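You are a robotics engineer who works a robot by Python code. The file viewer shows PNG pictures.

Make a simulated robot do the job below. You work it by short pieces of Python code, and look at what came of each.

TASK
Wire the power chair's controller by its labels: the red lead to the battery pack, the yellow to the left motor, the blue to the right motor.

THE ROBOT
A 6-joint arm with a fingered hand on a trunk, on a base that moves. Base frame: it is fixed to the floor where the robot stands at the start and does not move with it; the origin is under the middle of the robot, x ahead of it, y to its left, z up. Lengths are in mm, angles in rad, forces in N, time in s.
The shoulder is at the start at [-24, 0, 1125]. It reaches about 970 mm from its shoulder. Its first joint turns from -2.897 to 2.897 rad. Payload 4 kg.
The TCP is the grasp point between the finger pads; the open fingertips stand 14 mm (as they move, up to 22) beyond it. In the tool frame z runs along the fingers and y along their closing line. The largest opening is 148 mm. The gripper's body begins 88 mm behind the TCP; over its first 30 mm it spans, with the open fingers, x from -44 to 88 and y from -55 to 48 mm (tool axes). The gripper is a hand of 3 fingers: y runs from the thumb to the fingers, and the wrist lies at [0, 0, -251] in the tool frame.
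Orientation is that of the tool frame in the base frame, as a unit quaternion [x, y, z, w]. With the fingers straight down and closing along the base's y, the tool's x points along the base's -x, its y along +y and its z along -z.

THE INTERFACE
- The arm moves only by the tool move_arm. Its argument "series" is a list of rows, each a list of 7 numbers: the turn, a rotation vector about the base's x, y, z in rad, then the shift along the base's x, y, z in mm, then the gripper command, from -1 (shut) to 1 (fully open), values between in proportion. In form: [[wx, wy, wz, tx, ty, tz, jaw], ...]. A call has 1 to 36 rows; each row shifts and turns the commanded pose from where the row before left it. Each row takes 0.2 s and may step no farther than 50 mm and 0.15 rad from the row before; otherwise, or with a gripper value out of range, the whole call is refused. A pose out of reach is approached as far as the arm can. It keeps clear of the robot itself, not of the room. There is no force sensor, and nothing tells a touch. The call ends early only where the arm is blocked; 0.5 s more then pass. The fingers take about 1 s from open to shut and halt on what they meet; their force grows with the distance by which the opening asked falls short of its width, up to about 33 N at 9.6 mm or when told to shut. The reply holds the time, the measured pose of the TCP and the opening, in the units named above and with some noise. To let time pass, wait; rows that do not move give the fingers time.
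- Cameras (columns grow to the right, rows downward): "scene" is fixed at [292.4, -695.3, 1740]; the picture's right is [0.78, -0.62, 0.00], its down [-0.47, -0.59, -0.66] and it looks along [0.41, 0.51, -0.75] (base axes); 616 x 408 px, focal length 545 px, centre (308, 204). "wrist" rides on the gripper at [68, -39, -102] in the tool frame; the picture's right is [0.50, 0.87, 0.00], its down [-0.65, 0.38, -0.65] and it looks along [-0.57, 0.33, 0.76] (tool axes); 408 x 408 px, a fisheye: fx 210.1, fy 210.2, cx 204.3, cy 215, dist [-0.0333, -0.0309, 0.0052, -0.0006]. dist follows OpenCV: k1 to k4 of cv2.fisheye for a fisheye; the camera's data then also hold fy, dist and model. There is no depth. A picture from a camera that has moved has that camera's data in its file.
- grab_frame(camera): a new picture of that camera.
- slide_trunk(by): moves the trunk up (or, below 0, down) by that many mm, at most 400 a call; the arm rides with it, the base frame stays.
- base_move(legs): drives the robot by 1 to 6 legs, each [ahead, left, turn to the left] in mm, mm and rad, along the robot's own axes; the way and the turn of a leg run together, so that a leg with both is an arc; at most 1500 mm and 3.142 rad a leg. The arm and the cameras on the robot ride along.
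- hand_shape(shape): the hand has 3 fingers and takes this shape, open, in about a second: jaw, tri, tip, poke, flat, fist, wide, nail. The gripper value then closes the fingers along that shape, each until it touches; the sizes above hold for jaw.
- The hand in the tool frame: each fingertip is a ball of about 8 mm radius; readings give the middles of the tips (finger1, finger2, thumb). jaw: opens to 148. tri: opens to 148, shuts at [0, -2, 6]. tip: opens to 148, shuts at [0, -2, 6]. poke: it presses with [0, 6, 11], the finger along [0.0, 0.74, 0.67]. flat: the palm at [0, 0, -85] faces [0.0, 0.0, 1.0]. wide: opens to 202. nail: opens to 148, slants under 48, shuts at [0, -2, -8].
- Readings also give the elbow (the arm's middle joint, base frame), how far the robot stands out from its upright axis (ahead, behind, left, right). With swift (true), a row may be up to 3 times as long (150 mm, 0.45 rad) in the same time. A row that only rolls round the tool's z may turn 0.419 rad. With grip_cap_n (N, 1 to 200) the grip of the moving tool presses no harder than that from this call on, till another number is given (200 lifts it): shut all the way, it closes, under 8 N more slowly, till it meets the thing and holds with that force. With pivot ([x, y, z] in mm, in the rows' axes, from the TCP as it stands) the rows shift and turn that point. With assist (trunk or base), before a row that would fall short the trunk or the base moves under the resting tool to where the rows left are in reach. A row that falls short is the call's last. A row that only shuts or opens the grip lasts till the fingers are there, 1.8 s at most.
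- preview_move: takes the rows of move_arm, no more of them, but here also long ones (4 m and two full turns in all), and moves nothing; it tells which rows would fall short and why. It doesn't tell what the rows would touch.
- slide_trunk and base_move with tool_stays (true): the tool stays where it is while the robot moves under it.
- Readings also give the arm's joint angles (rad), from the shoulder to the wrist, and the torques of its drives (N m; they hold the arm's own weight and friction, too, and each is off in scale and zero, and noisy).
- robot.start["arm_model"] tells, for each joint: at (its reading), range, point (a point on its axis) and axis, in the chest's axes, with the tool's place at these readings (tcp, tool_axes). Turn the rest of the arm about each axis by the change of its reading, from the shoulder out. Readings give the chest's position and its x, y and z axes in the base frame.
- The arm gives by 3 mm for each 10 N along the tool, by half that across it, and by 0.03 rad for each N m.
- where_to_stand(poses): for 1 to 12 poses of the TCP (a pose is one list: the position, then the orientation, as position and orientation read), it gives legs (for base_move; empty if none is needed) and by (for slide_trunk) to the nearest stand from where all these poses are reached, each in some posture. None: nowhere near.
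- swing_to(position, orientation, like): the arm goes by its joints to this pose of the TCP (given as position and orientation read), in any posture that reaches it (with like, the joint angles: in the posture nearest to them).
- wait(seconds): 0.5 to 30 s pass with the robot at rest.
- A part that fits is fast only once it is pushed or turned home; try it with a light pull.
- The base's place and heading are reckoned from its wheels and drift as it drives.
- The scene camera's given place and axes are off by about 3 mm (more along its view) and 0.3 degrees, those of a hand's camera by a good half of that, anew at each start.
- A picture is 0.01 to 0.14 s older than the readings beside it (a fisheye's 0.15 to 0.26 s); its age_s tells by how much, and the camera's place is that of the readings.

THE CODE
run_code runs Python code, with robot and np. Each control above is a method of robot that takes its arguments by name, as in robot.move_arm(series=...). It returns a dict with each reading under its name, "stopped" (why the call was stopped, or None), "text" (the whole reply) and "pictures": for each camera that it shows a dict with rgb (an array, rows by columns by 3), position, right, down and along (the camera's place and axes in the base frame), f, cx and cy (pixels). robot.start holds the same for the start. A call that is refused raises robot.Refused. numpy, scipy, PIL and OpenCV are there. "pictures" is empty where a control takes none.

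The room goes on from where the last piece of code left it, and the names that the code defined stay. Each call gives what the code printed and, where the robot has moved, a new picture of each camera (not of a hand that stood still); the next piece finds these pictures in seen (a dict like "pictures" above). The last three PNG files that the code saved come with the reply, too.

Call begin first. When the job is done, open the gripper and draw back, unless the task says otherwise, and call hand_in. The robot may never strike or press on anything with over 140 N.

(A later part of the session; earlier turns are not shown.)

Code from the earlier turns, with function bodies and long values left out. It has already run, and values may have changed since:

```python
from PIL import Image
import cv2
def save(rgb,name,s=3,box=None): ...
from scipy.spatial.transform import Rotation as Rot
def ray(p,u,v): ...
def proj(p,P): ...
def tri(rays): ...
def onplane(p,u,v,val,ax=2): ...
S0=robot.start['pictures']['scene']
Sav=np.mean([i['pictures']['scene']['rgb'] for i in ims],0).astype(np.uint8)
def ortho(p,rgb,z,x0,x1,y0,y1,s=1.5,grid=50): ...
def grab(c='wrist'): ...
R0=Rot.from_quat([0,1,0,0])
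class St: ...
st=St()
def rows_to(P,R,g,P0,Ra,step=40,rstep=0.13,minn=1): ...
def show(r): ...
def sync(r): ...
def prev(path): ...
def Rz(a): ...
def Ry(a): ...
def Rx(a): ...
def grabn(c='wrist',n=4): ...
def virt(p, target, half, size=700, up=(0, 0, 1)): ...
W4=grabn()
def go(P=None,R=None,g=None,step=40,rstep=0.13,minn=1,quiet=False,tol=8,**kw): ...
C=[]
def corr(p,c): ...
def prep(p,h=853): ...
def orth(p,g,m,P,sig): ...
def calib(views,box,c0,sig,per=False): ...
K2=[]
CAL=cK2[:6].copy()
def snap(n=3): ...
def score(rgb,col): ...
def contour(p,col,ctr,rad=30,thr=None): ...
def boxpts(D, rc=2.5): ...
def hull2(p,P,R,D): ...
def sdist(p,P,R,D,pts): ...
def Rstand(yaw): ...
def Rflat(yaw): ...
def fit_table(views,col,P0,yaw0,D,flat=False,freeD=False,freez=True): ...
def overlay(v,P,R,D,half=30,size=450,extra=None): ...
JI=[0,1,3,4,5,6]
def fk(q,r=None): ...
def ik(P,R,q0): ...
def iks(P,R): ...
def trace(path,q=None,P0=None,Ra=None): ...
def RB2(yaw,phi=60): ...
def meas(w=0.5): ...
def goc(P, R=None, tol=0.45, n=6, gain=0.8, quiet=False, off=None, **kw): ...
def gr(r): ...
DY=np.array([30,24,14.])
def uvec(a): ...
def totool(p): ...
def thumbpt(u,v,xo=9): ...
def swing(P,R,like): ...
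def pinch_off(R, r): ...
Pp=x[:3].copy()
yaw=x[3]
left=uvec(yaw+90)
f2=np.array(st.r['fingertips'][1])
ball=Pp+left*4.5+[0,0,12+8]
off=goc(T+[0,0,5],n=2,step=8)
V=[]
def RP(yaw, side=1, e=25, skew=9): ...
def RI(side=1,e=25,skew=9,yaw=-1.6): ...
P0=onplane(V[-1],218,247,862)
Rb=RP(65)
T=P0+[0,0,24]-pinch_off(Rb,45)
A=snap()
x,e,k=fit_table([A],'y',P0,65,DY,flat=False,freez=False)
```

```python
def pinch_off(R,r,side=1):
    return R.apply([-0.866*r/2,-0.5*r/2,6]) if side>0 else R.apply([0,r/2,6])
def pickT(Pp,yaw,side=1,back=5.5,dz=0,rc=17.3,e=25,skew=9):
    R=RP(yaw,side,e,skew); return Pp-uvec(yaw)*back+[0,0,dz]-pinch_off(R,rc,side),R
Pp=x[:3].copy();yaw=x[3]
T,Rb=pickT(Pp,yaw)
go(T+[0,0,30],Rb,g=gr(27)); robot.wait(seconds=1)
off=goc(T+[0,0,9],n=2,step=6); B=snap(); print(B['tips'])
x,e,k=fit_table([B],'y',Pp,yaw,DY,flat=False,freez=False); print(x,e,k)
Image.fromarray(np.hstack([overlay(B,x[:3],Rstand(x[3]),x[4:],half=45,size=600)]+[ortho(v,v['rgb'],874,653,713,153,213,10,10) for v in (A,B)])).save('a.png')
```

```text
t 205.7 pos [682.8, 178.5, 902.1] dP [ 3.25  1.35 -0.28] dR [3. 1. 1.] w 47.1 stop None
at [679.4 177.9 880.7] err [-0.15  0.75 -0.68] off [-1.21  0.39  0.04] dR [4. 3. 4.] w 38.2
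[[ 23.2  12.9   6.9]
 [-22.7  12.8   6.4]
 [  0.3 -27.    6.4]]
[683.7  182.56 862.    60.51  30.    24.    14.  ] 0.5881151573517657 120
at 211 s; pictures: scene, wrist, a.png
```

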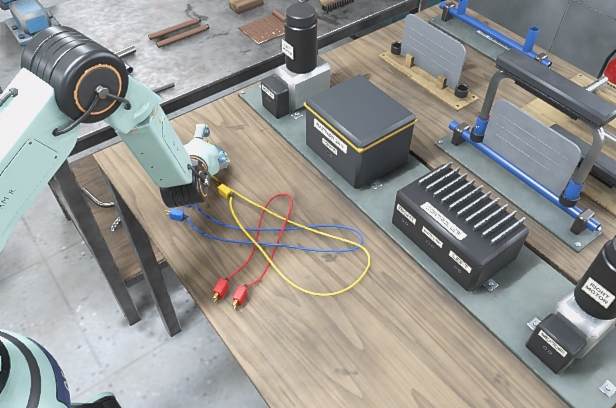

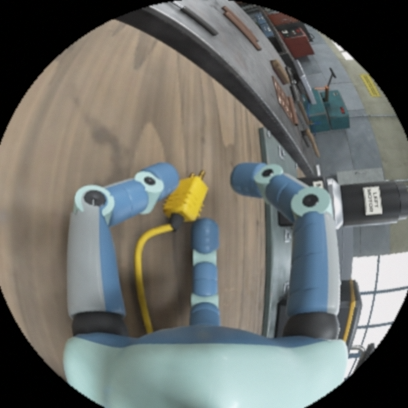

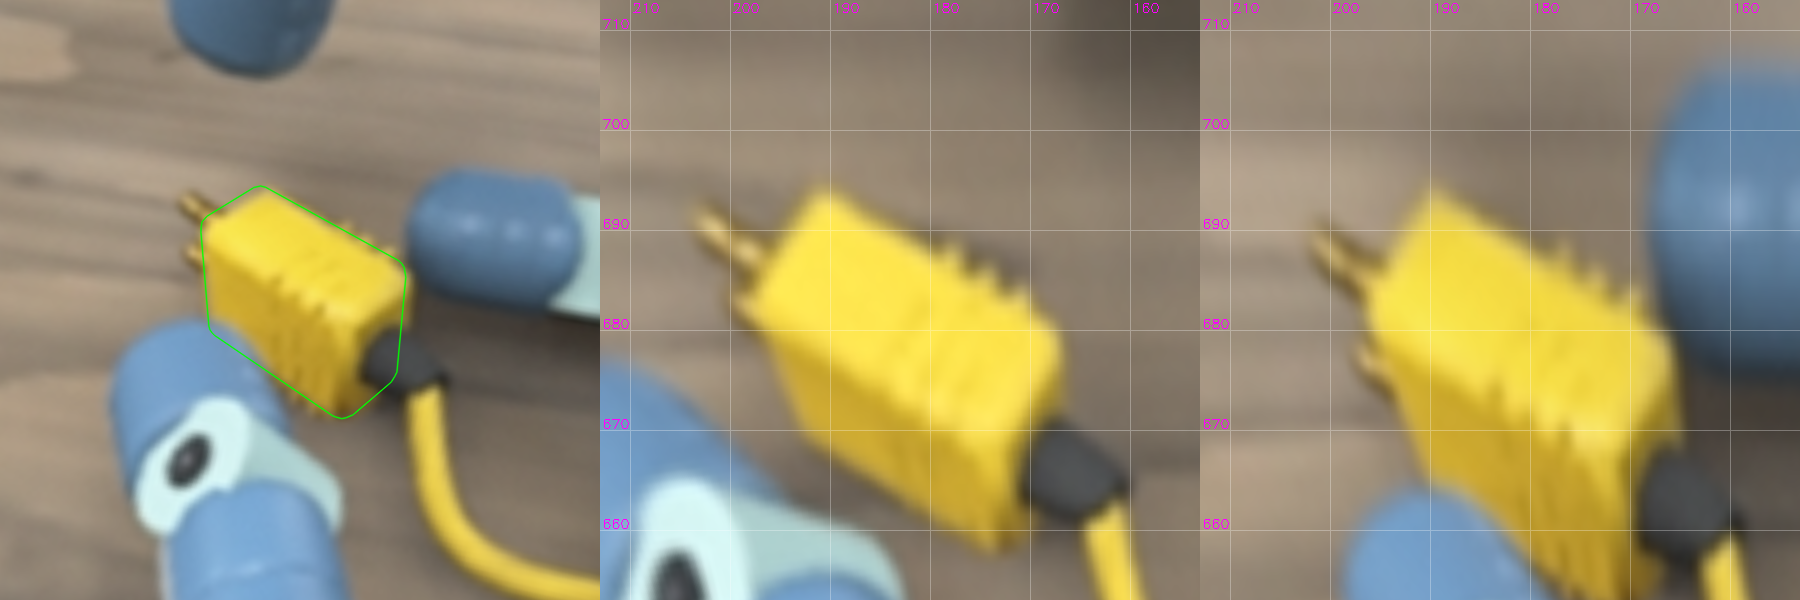

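```python
Pp=x[:3].copy()
T,_=pickT(Pp,yaw,dz=0.5)
go(g=gr(23.5)); robot.wait(seconds=0.5)
off=goc(T,off=off,n=3,step=3); A=snap(); print(A['tips'],st.r['joint torques'])
r=go(g=-1,grip_cap_n=6); B=snap(); print(B['tips'],st.r['width'],B['tcp']-T,st.r['joint torques'])
save(np.hstack([v['rgb'][130:280,130:280] for v in (A,B)]),'a.png',5)
```

```text
t 211.7 pos [679.5, 177.9, 880.7] dP [ 1.16  0.36 -0.72] dR [4. 3. 4.] w 30.2 stop None
at [680.2 175.9 871.6] err [ 0.28 -0.45 -1.28] off [-0.44  0.04 -1.54] dR [4. 3. 4.] w 31.6
[[ 19.9  12.1   6.2]
 [-20.2  11.2   5.2]
 [  0.2 -24.2   6.2]] [-2.19, -21.78, 0.23, -2.78, -0.02, -0.84, 0.07]
t 218.7 pos [680.2, 176.0, 871.6] dP [ 0.72 -0.4   0.26] dR [4. 3. 4.] w 15.5 stop None
[[  6.8   4.1   5.6]
 [-13.9   8.1   5.5]
 [ -0.2 -16.6   5.2]] 16.0 [ 0.28 -0.25 -1.08] [-1.93, -20.85, 0.15, -2.63, -0.01, -0.51, 0.07]
at 219 s; pictures: scene, wrist, a.png
```

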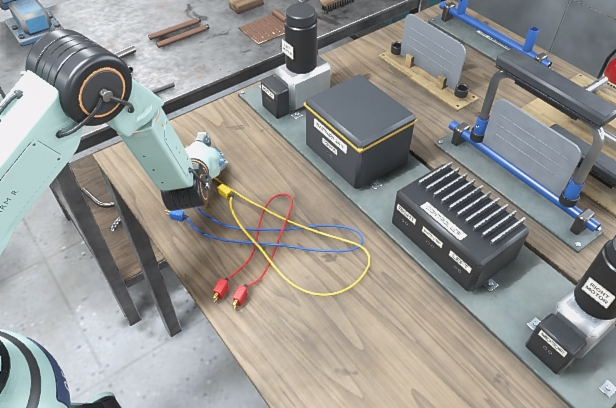

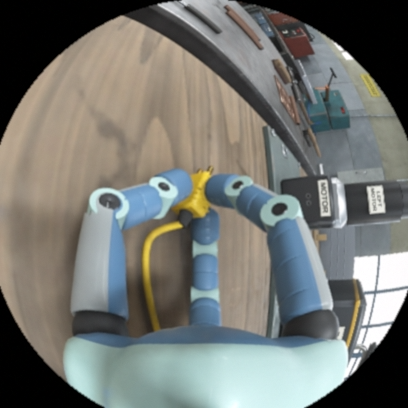

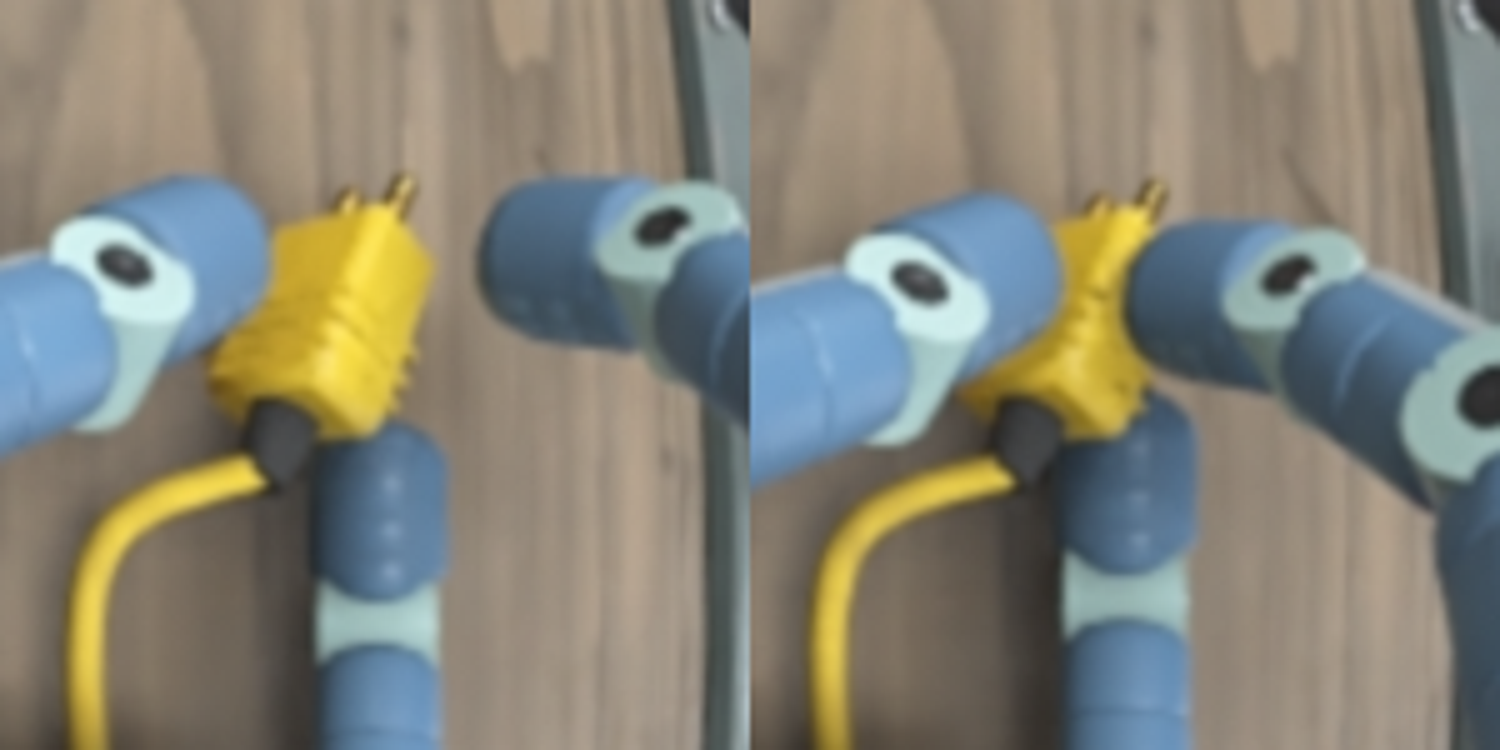

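```python
Rp=Rstand(yaw)
print('tips in plug frame',Rp.inv().apply(B['R'].apply(B['tips'])+B['tcp']-Pp))
Bg=B
r=go(g=-1,grip_cap_n=14); B1=snap(); print(B1['tips'],st.r['width'],st.r['joint torques'])
go(st.P+[0,0,30],step=6); B2=snap(); print(B2['tips'],st.r['width'],st.r['joint torques'])
robot.wait(seconds=4); B3=snap(); print(B3['tips'],st.r['width'])
save(np.hstack([v['rgb'][150:250,150:250] for v in (B,B1,B2,B3)]),'a.png',4.5)
```

```text
tips in plug frame [[  0.95  14.64   1.54]
 [ -7.86   0.18  14.1 ]
 [ -4.03  -0.01 -13.89]]
t 219.8 pos [680.1, 176.0, 871.9] dP [ 0.62 -0.4   0.56] dR [3. 0. 4.] w 14.7 stop None
[[  6.4   4.    5.1]
 [-12.1   8.4   5.9]
 [ -0.5 -16.    4.7]] 14.7 [-1.91, -21.04, 0.43, -1.86, -0.04, -0.43, 0.09]
t 221.7 pos [681.0, 176.8, 902.2] dP [1.52 0.4  0.86] dR [4. 2. 5.] w 14.6 stop None
[[  6.4   4.    5.1]
 [-12.1   8.4   5.9]
 [ -0.5 -16.    4.7]] 14.6 [-1.98, -21.24, 0.47, -2.81, 0.07, -0.92, 0.09]
[[  6.5   3.4   5. ]
 [-12.4   8.1   3.8]
 [ -0.5 -16.    4.7]] 14.5
at 227 s; pictures: scene, wrist, a.png
```

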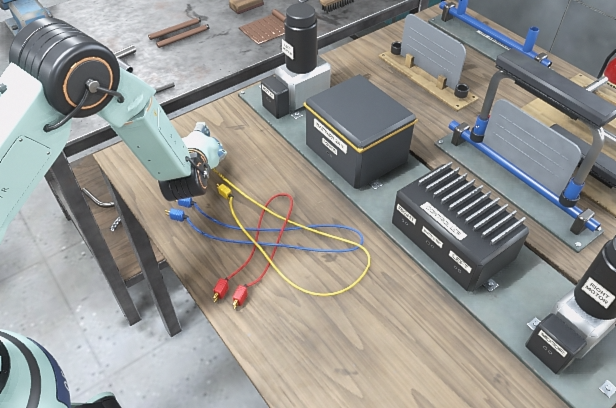

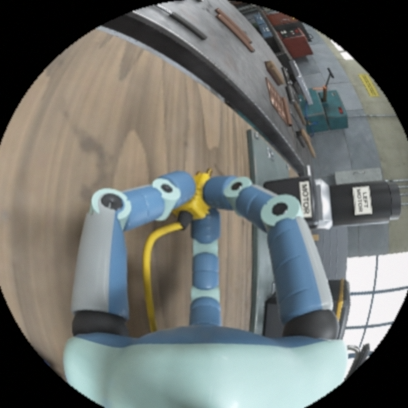

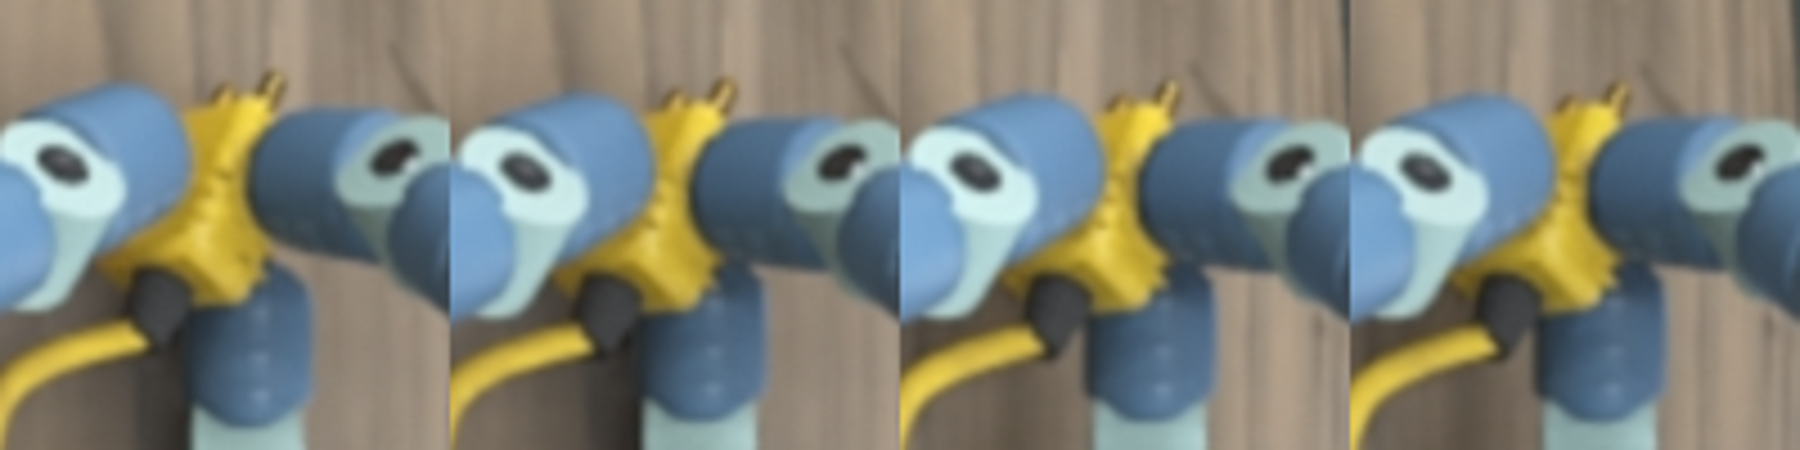

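```python
Ppt=Bg['R'].inv().apply(Pp-Bg['tcp']); Rpt=Bg['R'].inv()*Rp; print(Ppt,Rpt.as_matrix())
YAW=-1.6; ax=uvec(YAW)
def toolfor(tip,side=1,Rplug=None):
    # tool pose that puts the middle between the pin tips at `tip`
    Rplug=Rz(YAW)*Rx(90+90*side) if Rplug is None else Rplug
    R=Rplug*Rpt.inv(); return np.array(tip)-R.apply(Ppt+Rpt.apply([26,0,0])),R
T,Ri=toolfor([835,206,925]); print(T)
trace([([720,200,930],RP(25)),(T+[-30,0,5],Ri),(T,Ri)])
go([720,200,930],RP(25),step=15,rstep=0.1)
go(T+[-30,0,5],Ri,step=15,rstep=0.1)
go(T,step=10); A=snap(); print(A['tips'],st.r['width'])
save(A['rgb'],'a.png',5,(120,110,330,290))
S=grabn('scene'); save(S['rgb'],'b.png',6,(170,60,350,220))
```

```text
[-4.48 -3.93 10.7 ] [[ 0.44  0.79 -0.44]
 [ 0.08  0.45  0.89]
 [ 0.9  -0.42  0.14]]
[801.39 197.13 924.91]
[720. 200. 930.] [-0.53  0.74  1.92  0.36 -0.8   0.84] maxstep 0.1 
[771.39 197.13 929.91] [-0.41  0.93  1.78  0.01 -1.12  2.63] maxstep 0.17 
[801.39 197.13 924.91] [-0.39  0.97  1.67 -0.02 -1.05  2.64] maxstep 0.01 
t 228.5 pos [721.9, 201.9, 931.0] dP [1.9 1.9 1. ] dR [4. 3. 1.] w 14.5 stop None
t 232.4 pos [773.0, 195.9, 931.2] dP [ 1.61 -1.23  1.29] dR [-3. -2.  3.] w 15.1 stop None
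t 233.5 pos [803.3, 197.6, 924.0] dP [ 1.91  0.47 -0.91] dR [1. 3. 3.] w 15.2 stop None
[[  4.3   2.5   3.9]
 [-12.4   8.1   3.8]
 [  0.5 -14.4   4.7]] 15.2
at 234 s; pictures: scene, wrist, a.png, b.png
```

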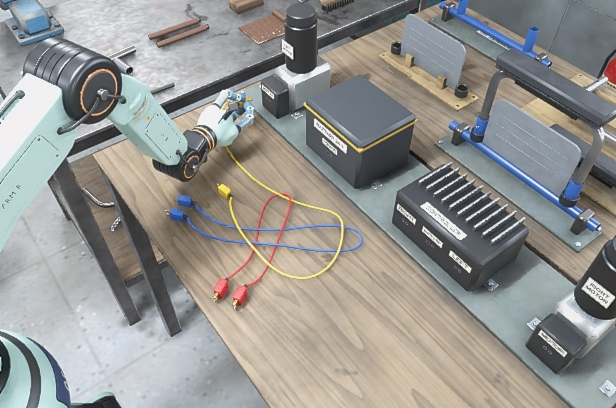

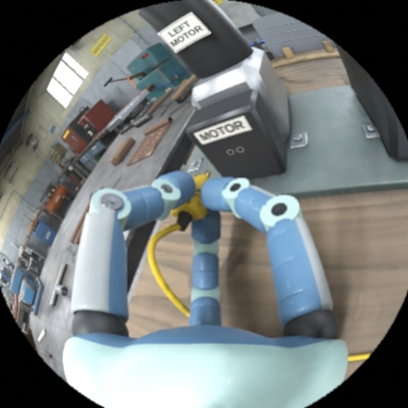

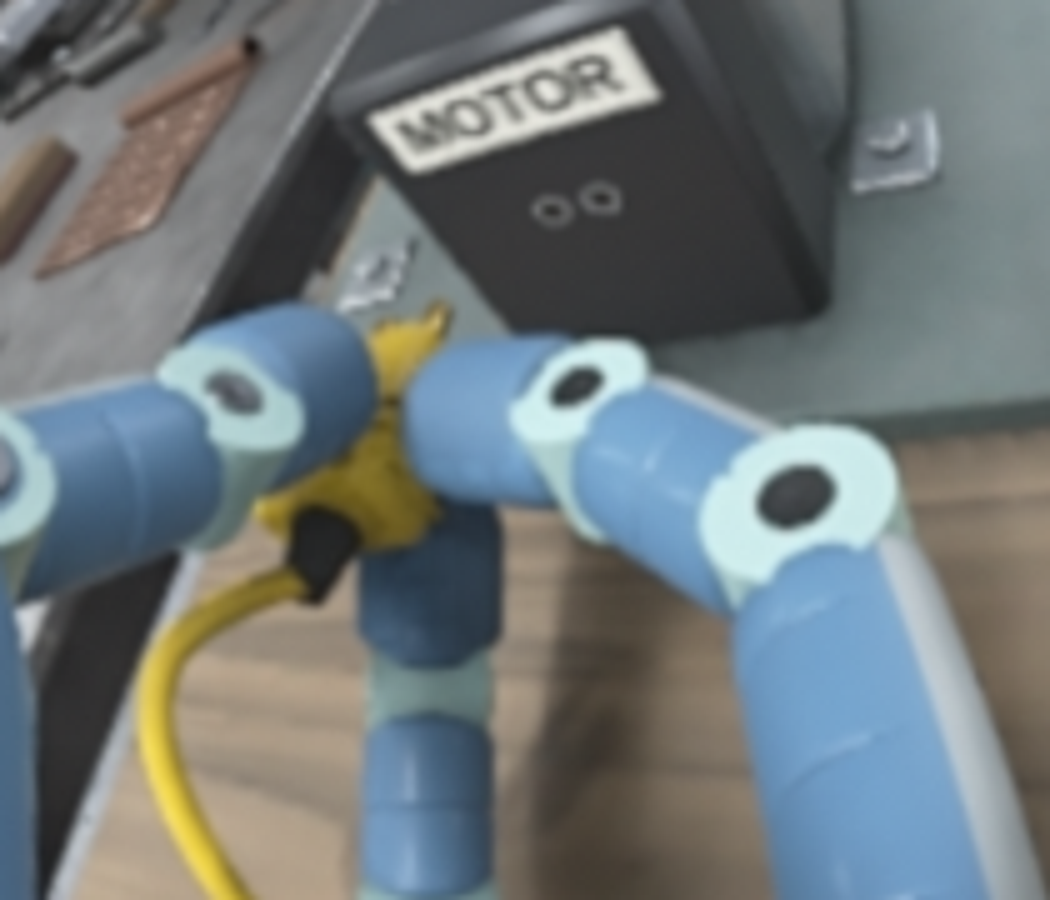

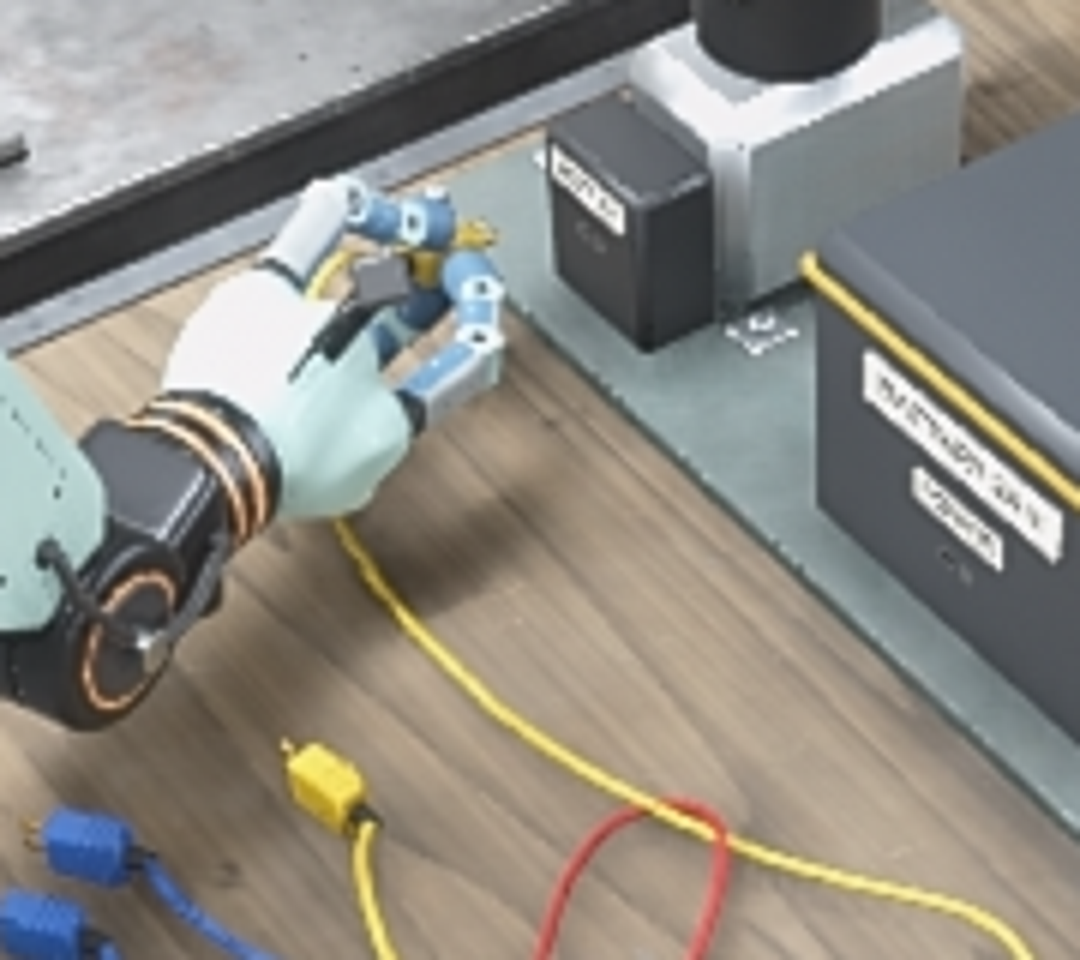

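```python
def wire(D,pin=11,sp=5.25,boot=8):
    L,Wd,Ht=np.array(D)/2-0.7; seg=[]
    for sy in(-1,1):
        for sz in(-1,1): seg.append(([-L,sy*Wd,sz*Ht],[L,sy*Wd,sz*Ht]))
    for sx in(-1,1):
        for s in(-1,1):
            seg.append(([sx*L,s*Wd,-Ht],[sx*L,s*Wd,Ht]));seg.append(([sx*L,-Wd,s*Ht],[sx*L,Wd,s*Ht]))
    for s in(-1,1): seg.append(([D[0]/2,s*sp,0],[D[0]/2+pin,s*sp,0]))
    seg.append(([-D[0]/2,0,0],[-D[0]/2-boot,0,0]))
    return np.array(seg,float)
def zoom(v,box,s=10,gam=0.75):
    im=v['rgb'][box[1]:box[3],box[0]:box[2]]
    im=(255*(im/255.)**gam).astype(np.uint8)
    return cv2.resize(im,None,fx=s,fy=s,interpolation=cv2.INTER_CUBIC)
def drawwire(im,v,P,R,D,box,s,col=(255,0,0),**kw):
    for a,b in wire(D,**kw):
        u=(proj(v,R.apply([a,b])+P)-box[:2])*s
        cv2.line(im,tuple((u[0]*16).astype(int)),tuple((u[1]*16).astype(int)),col,1,cv2.LINE_AA,4)
    return im
def ticks(im,box,s,step=10):
    for u in range((box[0]//step+1)*step,box[2],step):
        cv2.line(im,((u-box[0])*s,0),((u-box[0])*s,8),(255,0,255),1);cv2.putText(im,str(u),((u-box[0])*s-14,22),0,0.45,(255,0,255),1)
    for u in range((box[1]//step+1)*step,box[3],step):
        cv2.line(im,(0,(u-box[1])*s),(8,(u-box[1])*s),(255,0,255),1);cv2.putText(im,str(u),(10,(u-box[1])*s+4),0,0.45,(255,0,255),1)
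    return im
box=(160,155,230,245)
A=snap(6)
ims=[ticks(drawwire(zoom(v,box,9),totool(v),Ppt,Rpt,DY,box,9),box,9) for v in (Bg,B3,A)]
Image.fromarray(np.hstack(ims)).save('a.png')
Image.fromarray(np.hstack([ticks(zoom(v,box,9),box,9) for v in (Bg,B3,A)])).save('b.png')
```

```text
at 234 s; pictures: scene, wrist, a.png, b.png
```

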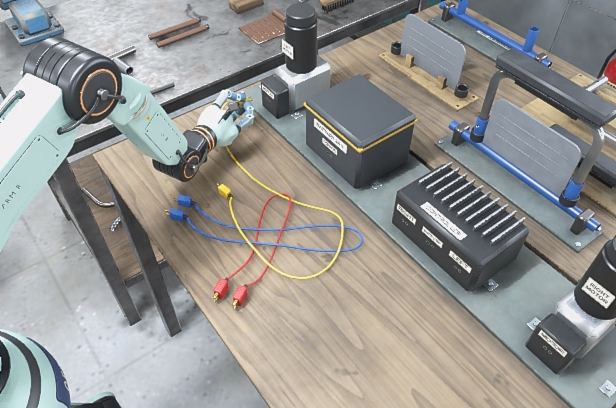

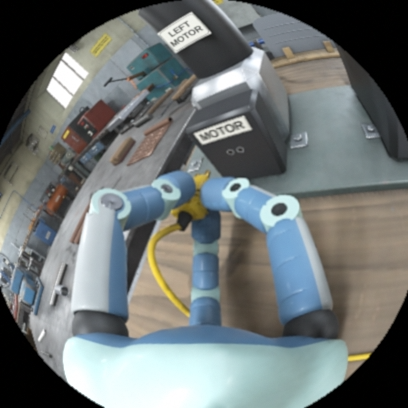

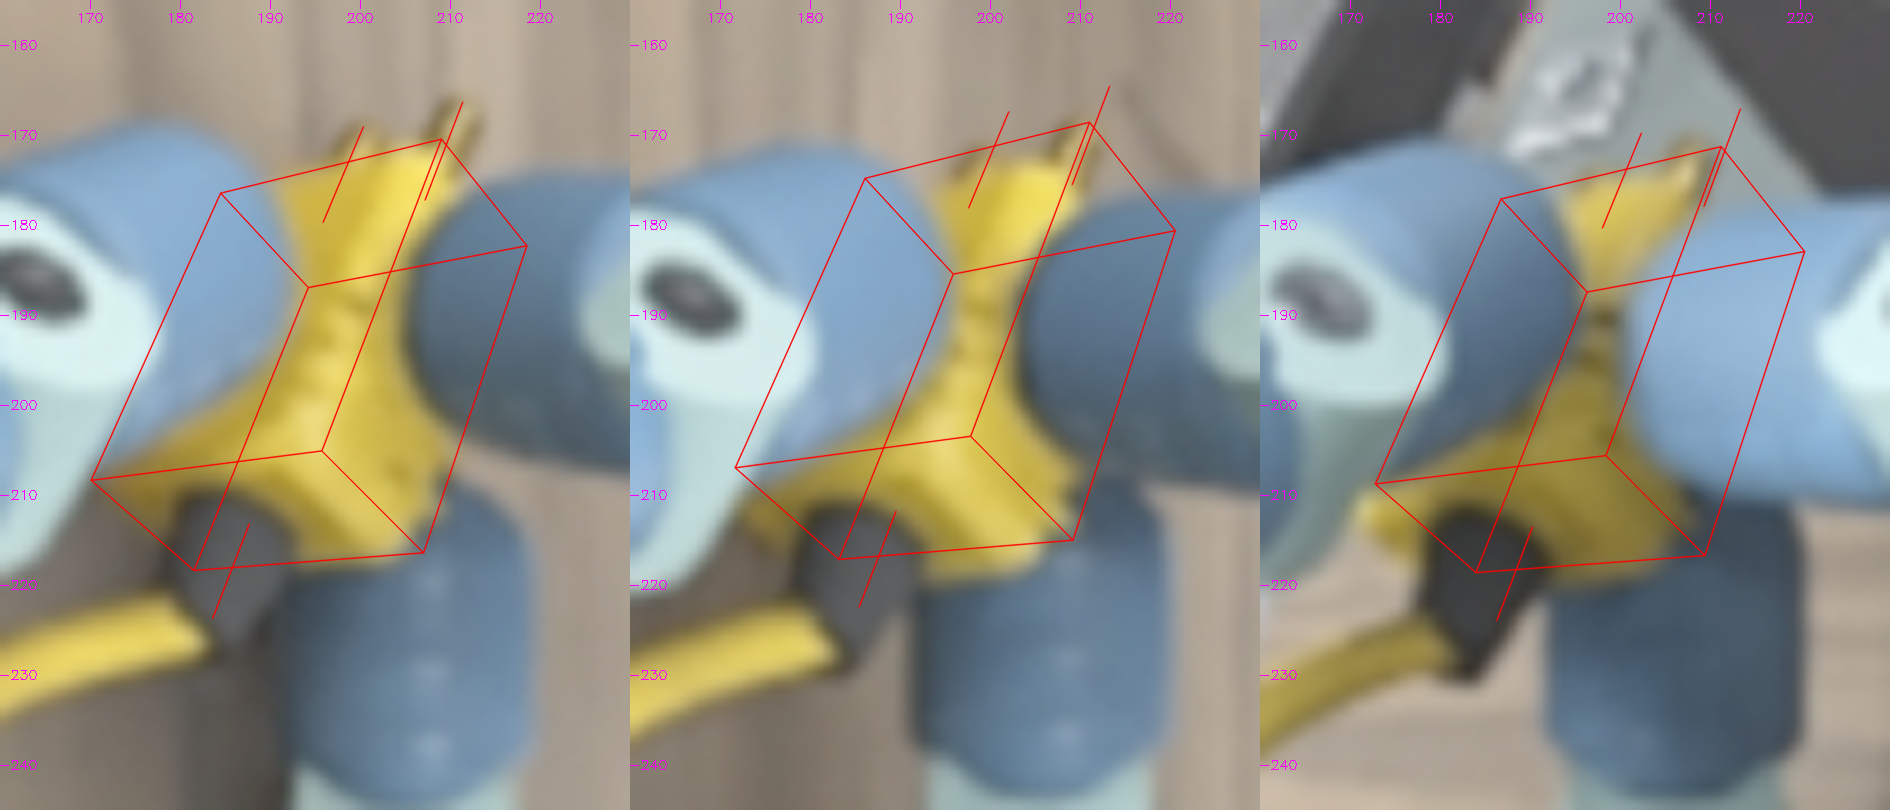

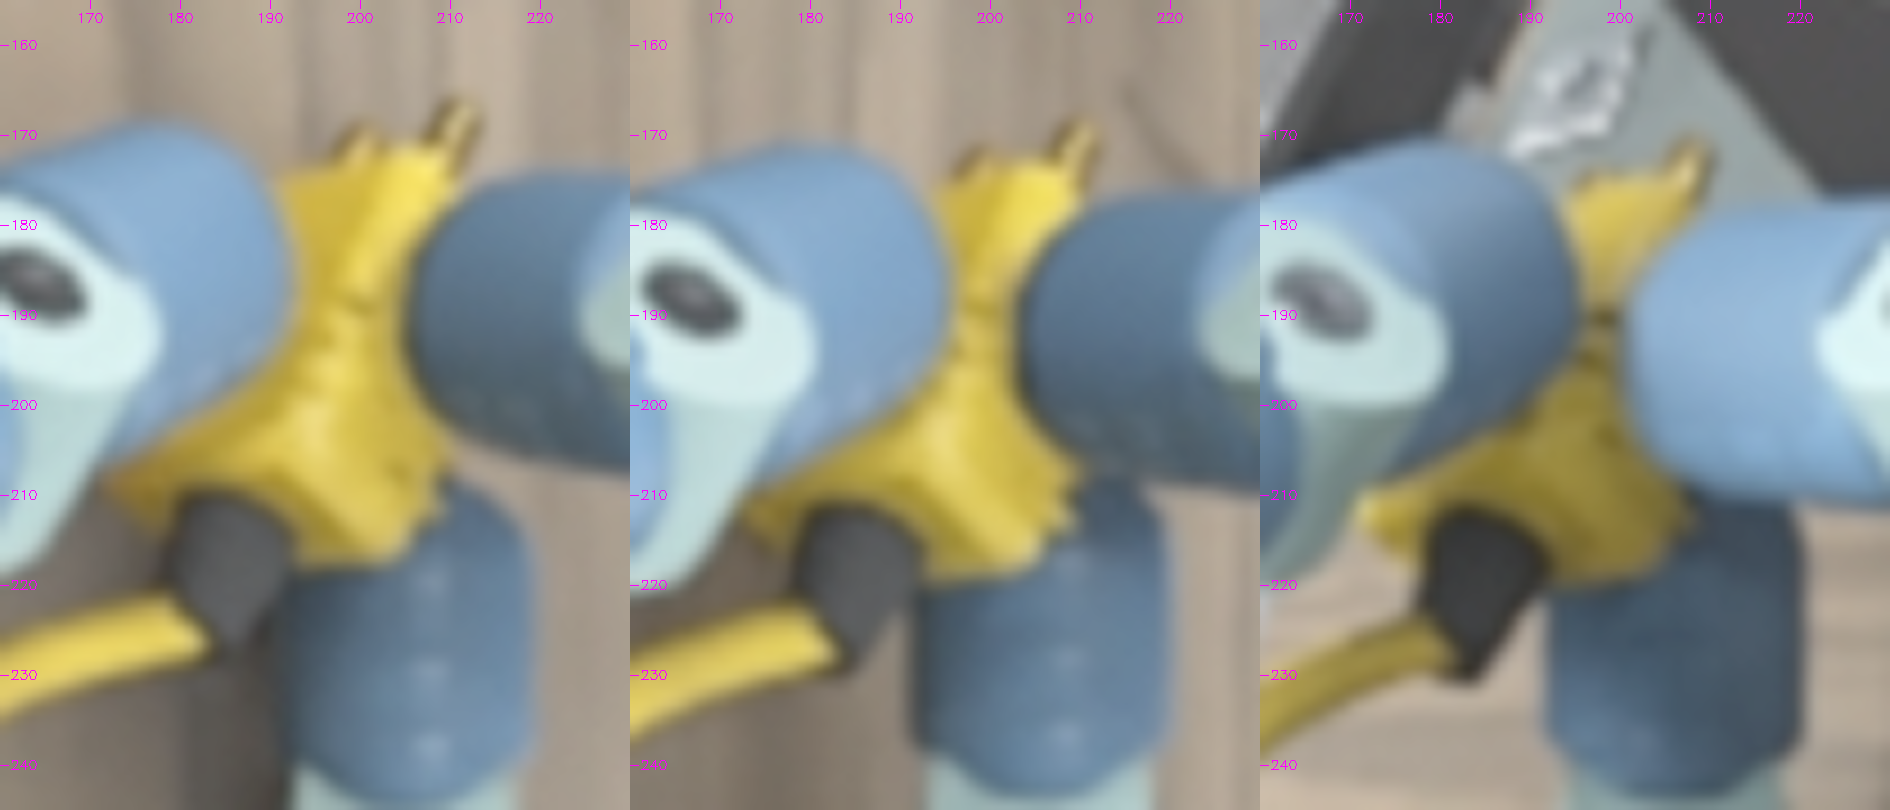

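```python
for v in [Bg,B1,B2,B3,A]+K2[:4]:
    t=totool(v); print(t['position'],np.round(t['along']*1000),np.round(t['right']*1000))
r=robot.wait(seconds=0.5); print(r['position'],r['orientation'],r['joint angles'])
for i in range(3):
    p=grab(); print(p['position'],p['along'].tolist())
print(Rot.from_quat(r['orientation']).apply([68,-39,-102])+r['position'])
P_,R_=fk(r['joint angles']); print(P_,R_.as_quat().round(4).tolist())
```

```text
[  70.03  -40.19 -106.88] [-561.  330.  760.] [510. 860.   3.]
[  70.17  -40.05 -106.74] [-562.  329.  759.] [509. 861.   3.]
[  67.99  -40.17 -105.97] [-562.  329.  759.] [508. 861.   3.]
[  68.01  -40.25 -106.03] [-562.  329.  759.] [508. 861.   3.]
[  70.59  -42.33 -107.99] [-562.  331.  758.] [509. 861.   2.]
[  70.36  -39.62 -101.66] [-567.  326.  757.] [500. 866.   1.]
[  67.58  -40.55 -101.63] [-567.  327.  756.] [497. 868.  -3.]
[  66.46  -40.01 -101.79] [-567.  325.  757.] [498. 867.   1.]
[  69.24  -40.17 -102.78] [-567.  327.  756.] [498. 867.  -1.]
[803.0, 197.4, 924.2] [0.708, -0.26, 0.473, -0.455] [-0.387, 0.969, 0.0, 1.667, -0.024, -1.045, 2.648]
[ 734.5  119.1 1004.2] [0.4683, 0.6058, -0.6431]
[ 734.5  119.1 1004.2] [0.4683, 0.6058, -0.6431]
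[ 734.5  119.1 1004.2] [0.4683, 0.6058, -0.6431]
[ 736.45  120.   1002.49]
[802.26 196.73 925.13] [0.7089, -0.2605, 0.4724, -0.4544]
at 235 s; pictures: scene, wrist
```

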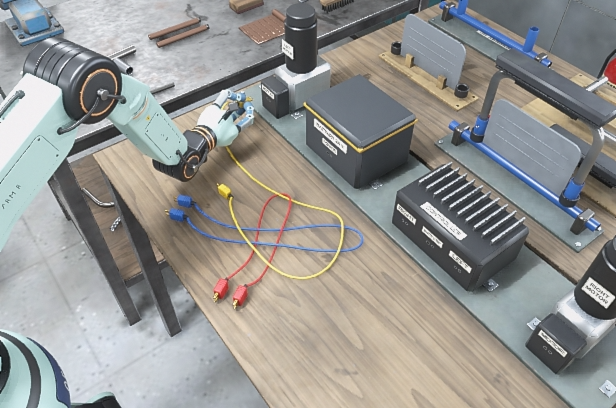

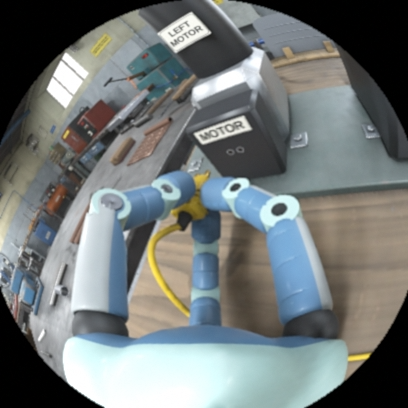

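```python
CAMT=np.array([68.2,-39.3,-102.])
NOM=np.array([[0.5,0.866,0],[-0.6548,0.378,-0.6545],[-0.5668,0.3273,0.7561]])  # right, down, along in tool axes
def camtcp(p):
    # tool pose from the (uncorrected) camera data
    Rc=np.stack([p['right'],p['down'],p['along']],1); Rc=Rc@Rot.from_rotvec(CAL[3:]/1000).as_matrix().T
    R=Rot.from_matrix(Rc@NOM); return p['position']-Rc@CAL[:3]-R.apply(CAMT),R
def face(p,c,yaw=YAW,hw=35,hh=30,s=8):
    a,b=np.meshgrid((np.arange(2*hw*s)+0.5)/s-hw,(np.arange(2*hh*s)+0.5)/s-hh)
    P=np.array(c,float)+a[...,None]*uvec(yaw-90)-b[...,None]*np.array([0,0,1.])
    uv=proj(p,P).astype(np.float32)-0.5
    return cv2.remap(p['rgb'],uv[...,0],uv[...,1],cv2.INTER_CUBIC)
def findholes(p,c,yaw=YAW,sp=10.5,rad=(3.1,3.1),search=8):
    s=8;hw=20;hh=14
    g=face(p,c,yaw,hw,hh,s).astype(np.float32).mean(-1); g=np.minimum(g,np.median(g)+45)
    a,b=np.meshgrid(np.arange(-11*s,11*s+1)/s,np.arange(-5.5*s,5.5*s+1)/s)
    t=sum(np.exp(-(np.hypot(a-x0,b)-r_)**2/(2*0.6**2)) for x0,r_ in zip((-sp/2,sp/2),rad)).astype(np.float32)
    m=cv2.matchTemplate(g,t,cv2.TM_CCOEFF_NORMED); _,mx,_,loc=cv2.minMaxLoc(m)
    da=(loc[0]+t.shape[1]/2)/s-hw; db=(loc[1]+t.shape[0]/2)/s-hh
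    return np.array(c,float)+da*uvec(yaw-90)-db*np.array([0,0,1.]),mx
SK=onplane(A,235.3,150.7,886,0); print(SK)
base=st.P.copy(); VV=[]
for d in [(0,0,0),(0,0,-2),(0,0,-4),(0,-2,-4),(0,-4,-4),(2,-4,-4),(4,-4,-4),(4,-2,-2),(15,-35,-10),(15,30,-10),(-10,0,30),(15,0,-15)]:
    go(base+d,quiet=True,step=15); v=snap(2); VV.append(v)
    h,mx=findholes(v,SK); v['h']=h
    print(d,'read',v['tcp']-st.P,'cam',camtcp(v)[0]-st.P,'fk',fk(v['q'])[0]-st.P,'hole',h,round(mx,2))
SK,e=tri([(v['position'],(v['h']-v['position'])/np.linalg.norm(v['h']-v['position'])) for v in VV]); print(SK,e)
Image.fromarray(np.hstack([face(v,SK,s=6) for v in VV[-4:]])).save('a.png')
```

```text
[886.   206.01 898.15]
(0, 0, 0) read [ 1.61  0.27 -0.71] cam [-0.56 -0.7   0.43] fk [ 0.87 -0.41  0.22] hole [886.01 206.2  897.71] 0.84
(0, 0, -2) read [ 1.41 -0.13  0.09] cam [0.06 0.11 1.46] fk [ 0.91 -0.31  0.76] hole [886.02 206.57 898.33] 0.84
(0, 0, -4) read [ 0.81 -0.13  0.49] cam [ 1.13 -0.74  0.74] fk [ 0.33 -0.66  0.7 ] hole [885.94 203.82 899.46] 0.85
(0, -2, -4) read [ 0.41  0.37 -0.51] cam [-0.04 -1.33 -0.49] fk [ 0.24 -0.03  0.55] hole [885.98 205.32 896.96] 0.83
(0, -4, -4) read [-0.09  0.47  1.19] cam [-0.09  1.3   0.88] fk [ 1.01 -0.48  2.23] hole [886.05 207.82 897.21] 0.83
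(2, -4, -4) read [1.41 0.47 0.29] cam [0.69 0.44 1.41] fk [ 0.05 -0.05  1.52] hole [885.99 205.82 898.58] 0.85
(4, -4, -4) read [-0.59  1.17  0.79] cam [-0.41  0.14  1.11] fk [-0.72  0.07  1.29] hole [885.99 205.82 897.96] 0.83
(4, -2, -2) read [0.51 0.97 0.19] cam [0.62 0.03 0.53] fk [ 0.97 -1.02  1.42] hole [886.01 206.2  896.83] 0.83
(15, -35, -10) read [0.21 0.27 1.39] cam [ 0.58 -1.31  0.93] fk [0.26 0.07 1.56] hole [886.1  209.45 897.83] 0.81
(15, 30, -10) read [-0.69  1.37  1.39] cam [-0.26  0.47  0.87] fk [0.29 0.91 2.75] hole [885.88 201.7  897.46] 0.86
(-10, 0, 30) read [-0.09  0.07  1.29] cam [-0.05  0.57  1.31] fk [-0.22  0.63  2.14] hole [885.97 204.82 896.71] 0.8
(15, 0, -15) read [-1.09  0.87  0.79] cam [-1.41 -0.65  0.9 ] fk [-1.18 -0.02  0.83] hole [886.02 206.82 898.08] 0.85
[872.39 197.67 907.5 ] [0.57, 1.1, 1.49, 1.18, 1.64, 0.5, 0.15, 0.6, 0.66, 1.19, 0.74, 0.37]
at 249 s; pictures: scene, wrist, a.png
```

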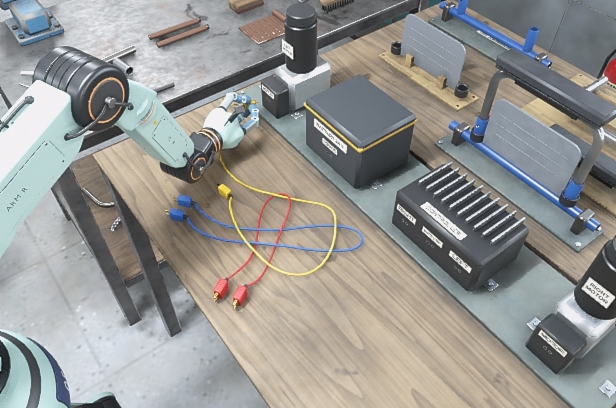

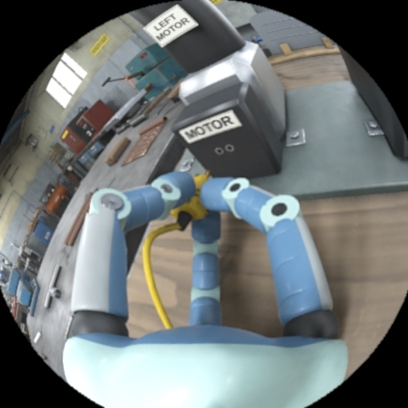

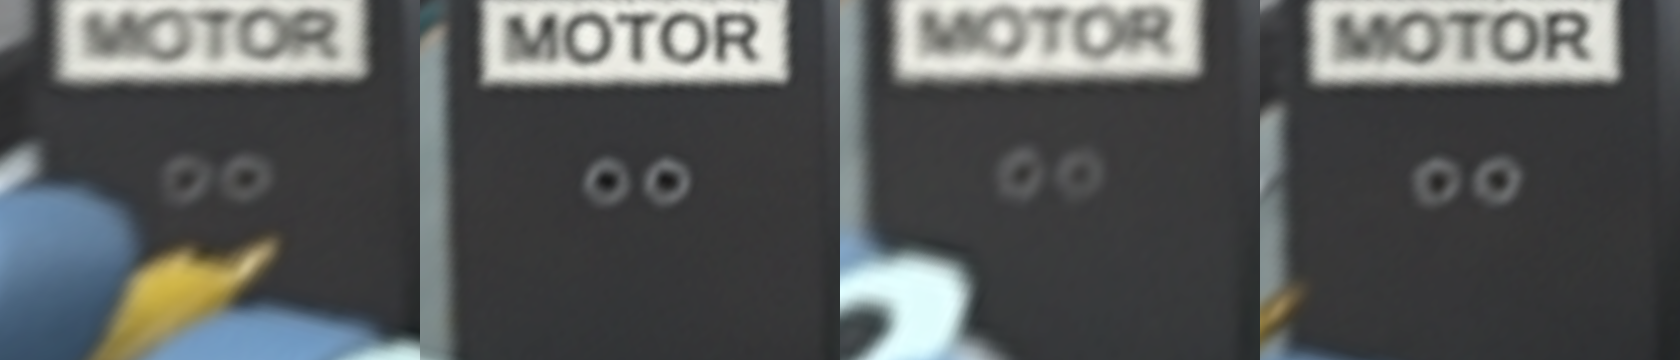

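```python
DS=[(0,0,0),(0,0,-2),(0,0,-4),(0,-2,-4),(0,-4,-4),(2,-4,-4),(4,-4,-4),(4,-2,-2),(15,-35,-10),(15,30,-10),(-10,0,30),(15,0,-15)]
def camat(v,P,R,cal=None):
    q=dict(v);q['position']=np.array(P)+R.apply(CAMT);q['right'],q['down'],q['along']=R.apply(NOM)
    return corr(q,CAL if cal is None else cal)
for v,d in zip(VV,DS): v['uv']=proj(v,v['h']); v['cmdP']=base+d; v['cmdR']=Ri
for name,f in [('cmd',lambda v:camat(v,v['cmdP'],v['cmdR'])),('read',lambda v:camat(v,v['tcp'],v['R'])),('fk',lambda v:camat(v,*fk(v['q']))),('avg',lambda v:camat(v,(v['tcp']+camtcp(v)[0]+fk(v['q'])[0]+2*v['cmdP'])/5,v['cmdR']))]:
    cs=[f(v) for v in VV]; P,e=tri([ray(c_,*v['uv']) for c_,v in zip(cs,VV)]); print(name,P,e,np.sqrt(np.mean(np.square(e))))
print('with scene',tri([ray(S0,805/3,298/3)]+[ray(camat(VV[0],VV[0]['cmdP'],Ri),*VV[0]['uv'])]))
print(tri([ray(S0,805/3,298/3),(W4['position'],(np.array([885,201,902])-W4['position'])/np.linalg.norm(np.array([885,201,902])-W4['position']))]))
Cc=[corr(v,CAL) for v in C]
for n,y,sp,rad in (('R',-279,10.5,(3.1,3.1)),('B',-355,12,(4,3.1)),('L',-430,10.5,(3.1,3.1))):
    hs=[findholes(v,[872,y,901],sp=sp,rad=rad) for v in Cc]; print(n,hs)
    print(tri([(v['position'],(h-v['position'])/np.linalg.norm(h-v['position'])) for v,(h,m) in zip(Cc,hs) if m>0.6]))
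```

```text
cmd [868.49 195.3  909.66] [1.2, 0.78, 0.23, 0.78, 0.74, 0.49, 0.67, 0.6, 0.44, 0.94, 1.01, 0.34] 0.7370662566327851
read [869.72 196.54 909.37] [0.36, 0.33, 0.97, 0.83, 0.56, 0.85, 0.45, 0.87, 0.41, 0.05, 1.17, 1.02] 0.7327857804297243
fk [870.98 196.72 909.02] [0.24, 0.32, 0.9, 0.87, 0.63, 0.38, 0.64, 0.98, 0.5, 1.24, 1.02, 1.0] 0.7887859870290124
avg [870.1  196.24 909.14] [0.66, 0.49, 0.66, 0.58, 0.53, 0.33, 0.29, 0.52, 0.15, 0.6, 0.97, 0.47] 0.5579949223185936
with scene (array([880.53, 202.88, 901.52]), [0.49, 0.49])
(array([878.09, 199.12, 904.94]), [0.43, 0.43])
R [(array([ 871.97, -279.94,  901.31]), 0.8537646532058716), (array([ 872.15, -273.69,  900.69]), 0.8150221705436707), (array([ 872.25, -270.19,  899.31]), 0.7949916124343872)]
(array([ 856.78, -281.36,  908.41]), [0.92, 0.76, 1.64])
B [(array([ 872.04, -353.44,  900.69]), 0.31528031826019287), (array([ 872.2 , -347.82,  900.44]), 0.7463924884796143), (array([ 872.25, -346.07,  899.31]), 0.45945408940315247)]
Traceback (most recent call last):
  File "code40", line 14, in <module>
    print(tri([(v['position'],(h-v['position'])/np.linalg.norm(h-v['position'])) for v,(h,m) in zip(Cc,hs) if m>0.6]))
          ~~~^^^^^^^^^^^^^^^^^^^^^^^^^^^^^^^^^^^^^^^^^^^^^^^^^^^^^^^^^^^^^^^^^^^^^^^^^^^^^^^^^^^^^^^^^^^^^^^^^^^^^^^^
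  File "code2", line 28, in tri
    P=np.linalg.solve(A,b)
numpy.linalg.LinAlgError: Singular matrix
at 249 s; pictures: none, as the robot has not moved
```

```python
def best(v): return camat(v,(v['tcp']+camtcp(v)[0]+fk(v['q'])[0]+2*v['cmdP'])/5,v['cmdR'])
SK=np.array([870.5,196.3,909])
def gridim(im,s,step=10):
    o=im.copy()
    for i in range(0,im.shape[0],step*s): o[i,:]=255
    for i in range(0,im.shape[1],step*s): o[:,i]=255
    return cv2.addWeighted(im,0.7,o,0.3,0)
Image.fromarray(np.hstack([gridim(face(best(v),SK,hw=50,hh=70,s=4),4) for v in VV[-4:]]+[gridim(face(dict(S0,rgb=Sav),SK+[2.5,-0.7,0],hw=50,hh=70,s=4),4)])).save('a.png')
Image.fromarray(np.hstack([ortho(best(v),v['rgb'],858,800,960,80,200,3.2,20) for v in VV[-4:]]+[ortho(S0,Sav,858,800,960,80,200,3.2,20)])).save('b.png')
```

```text
at 249 s; pictures: a.png, b.png
```

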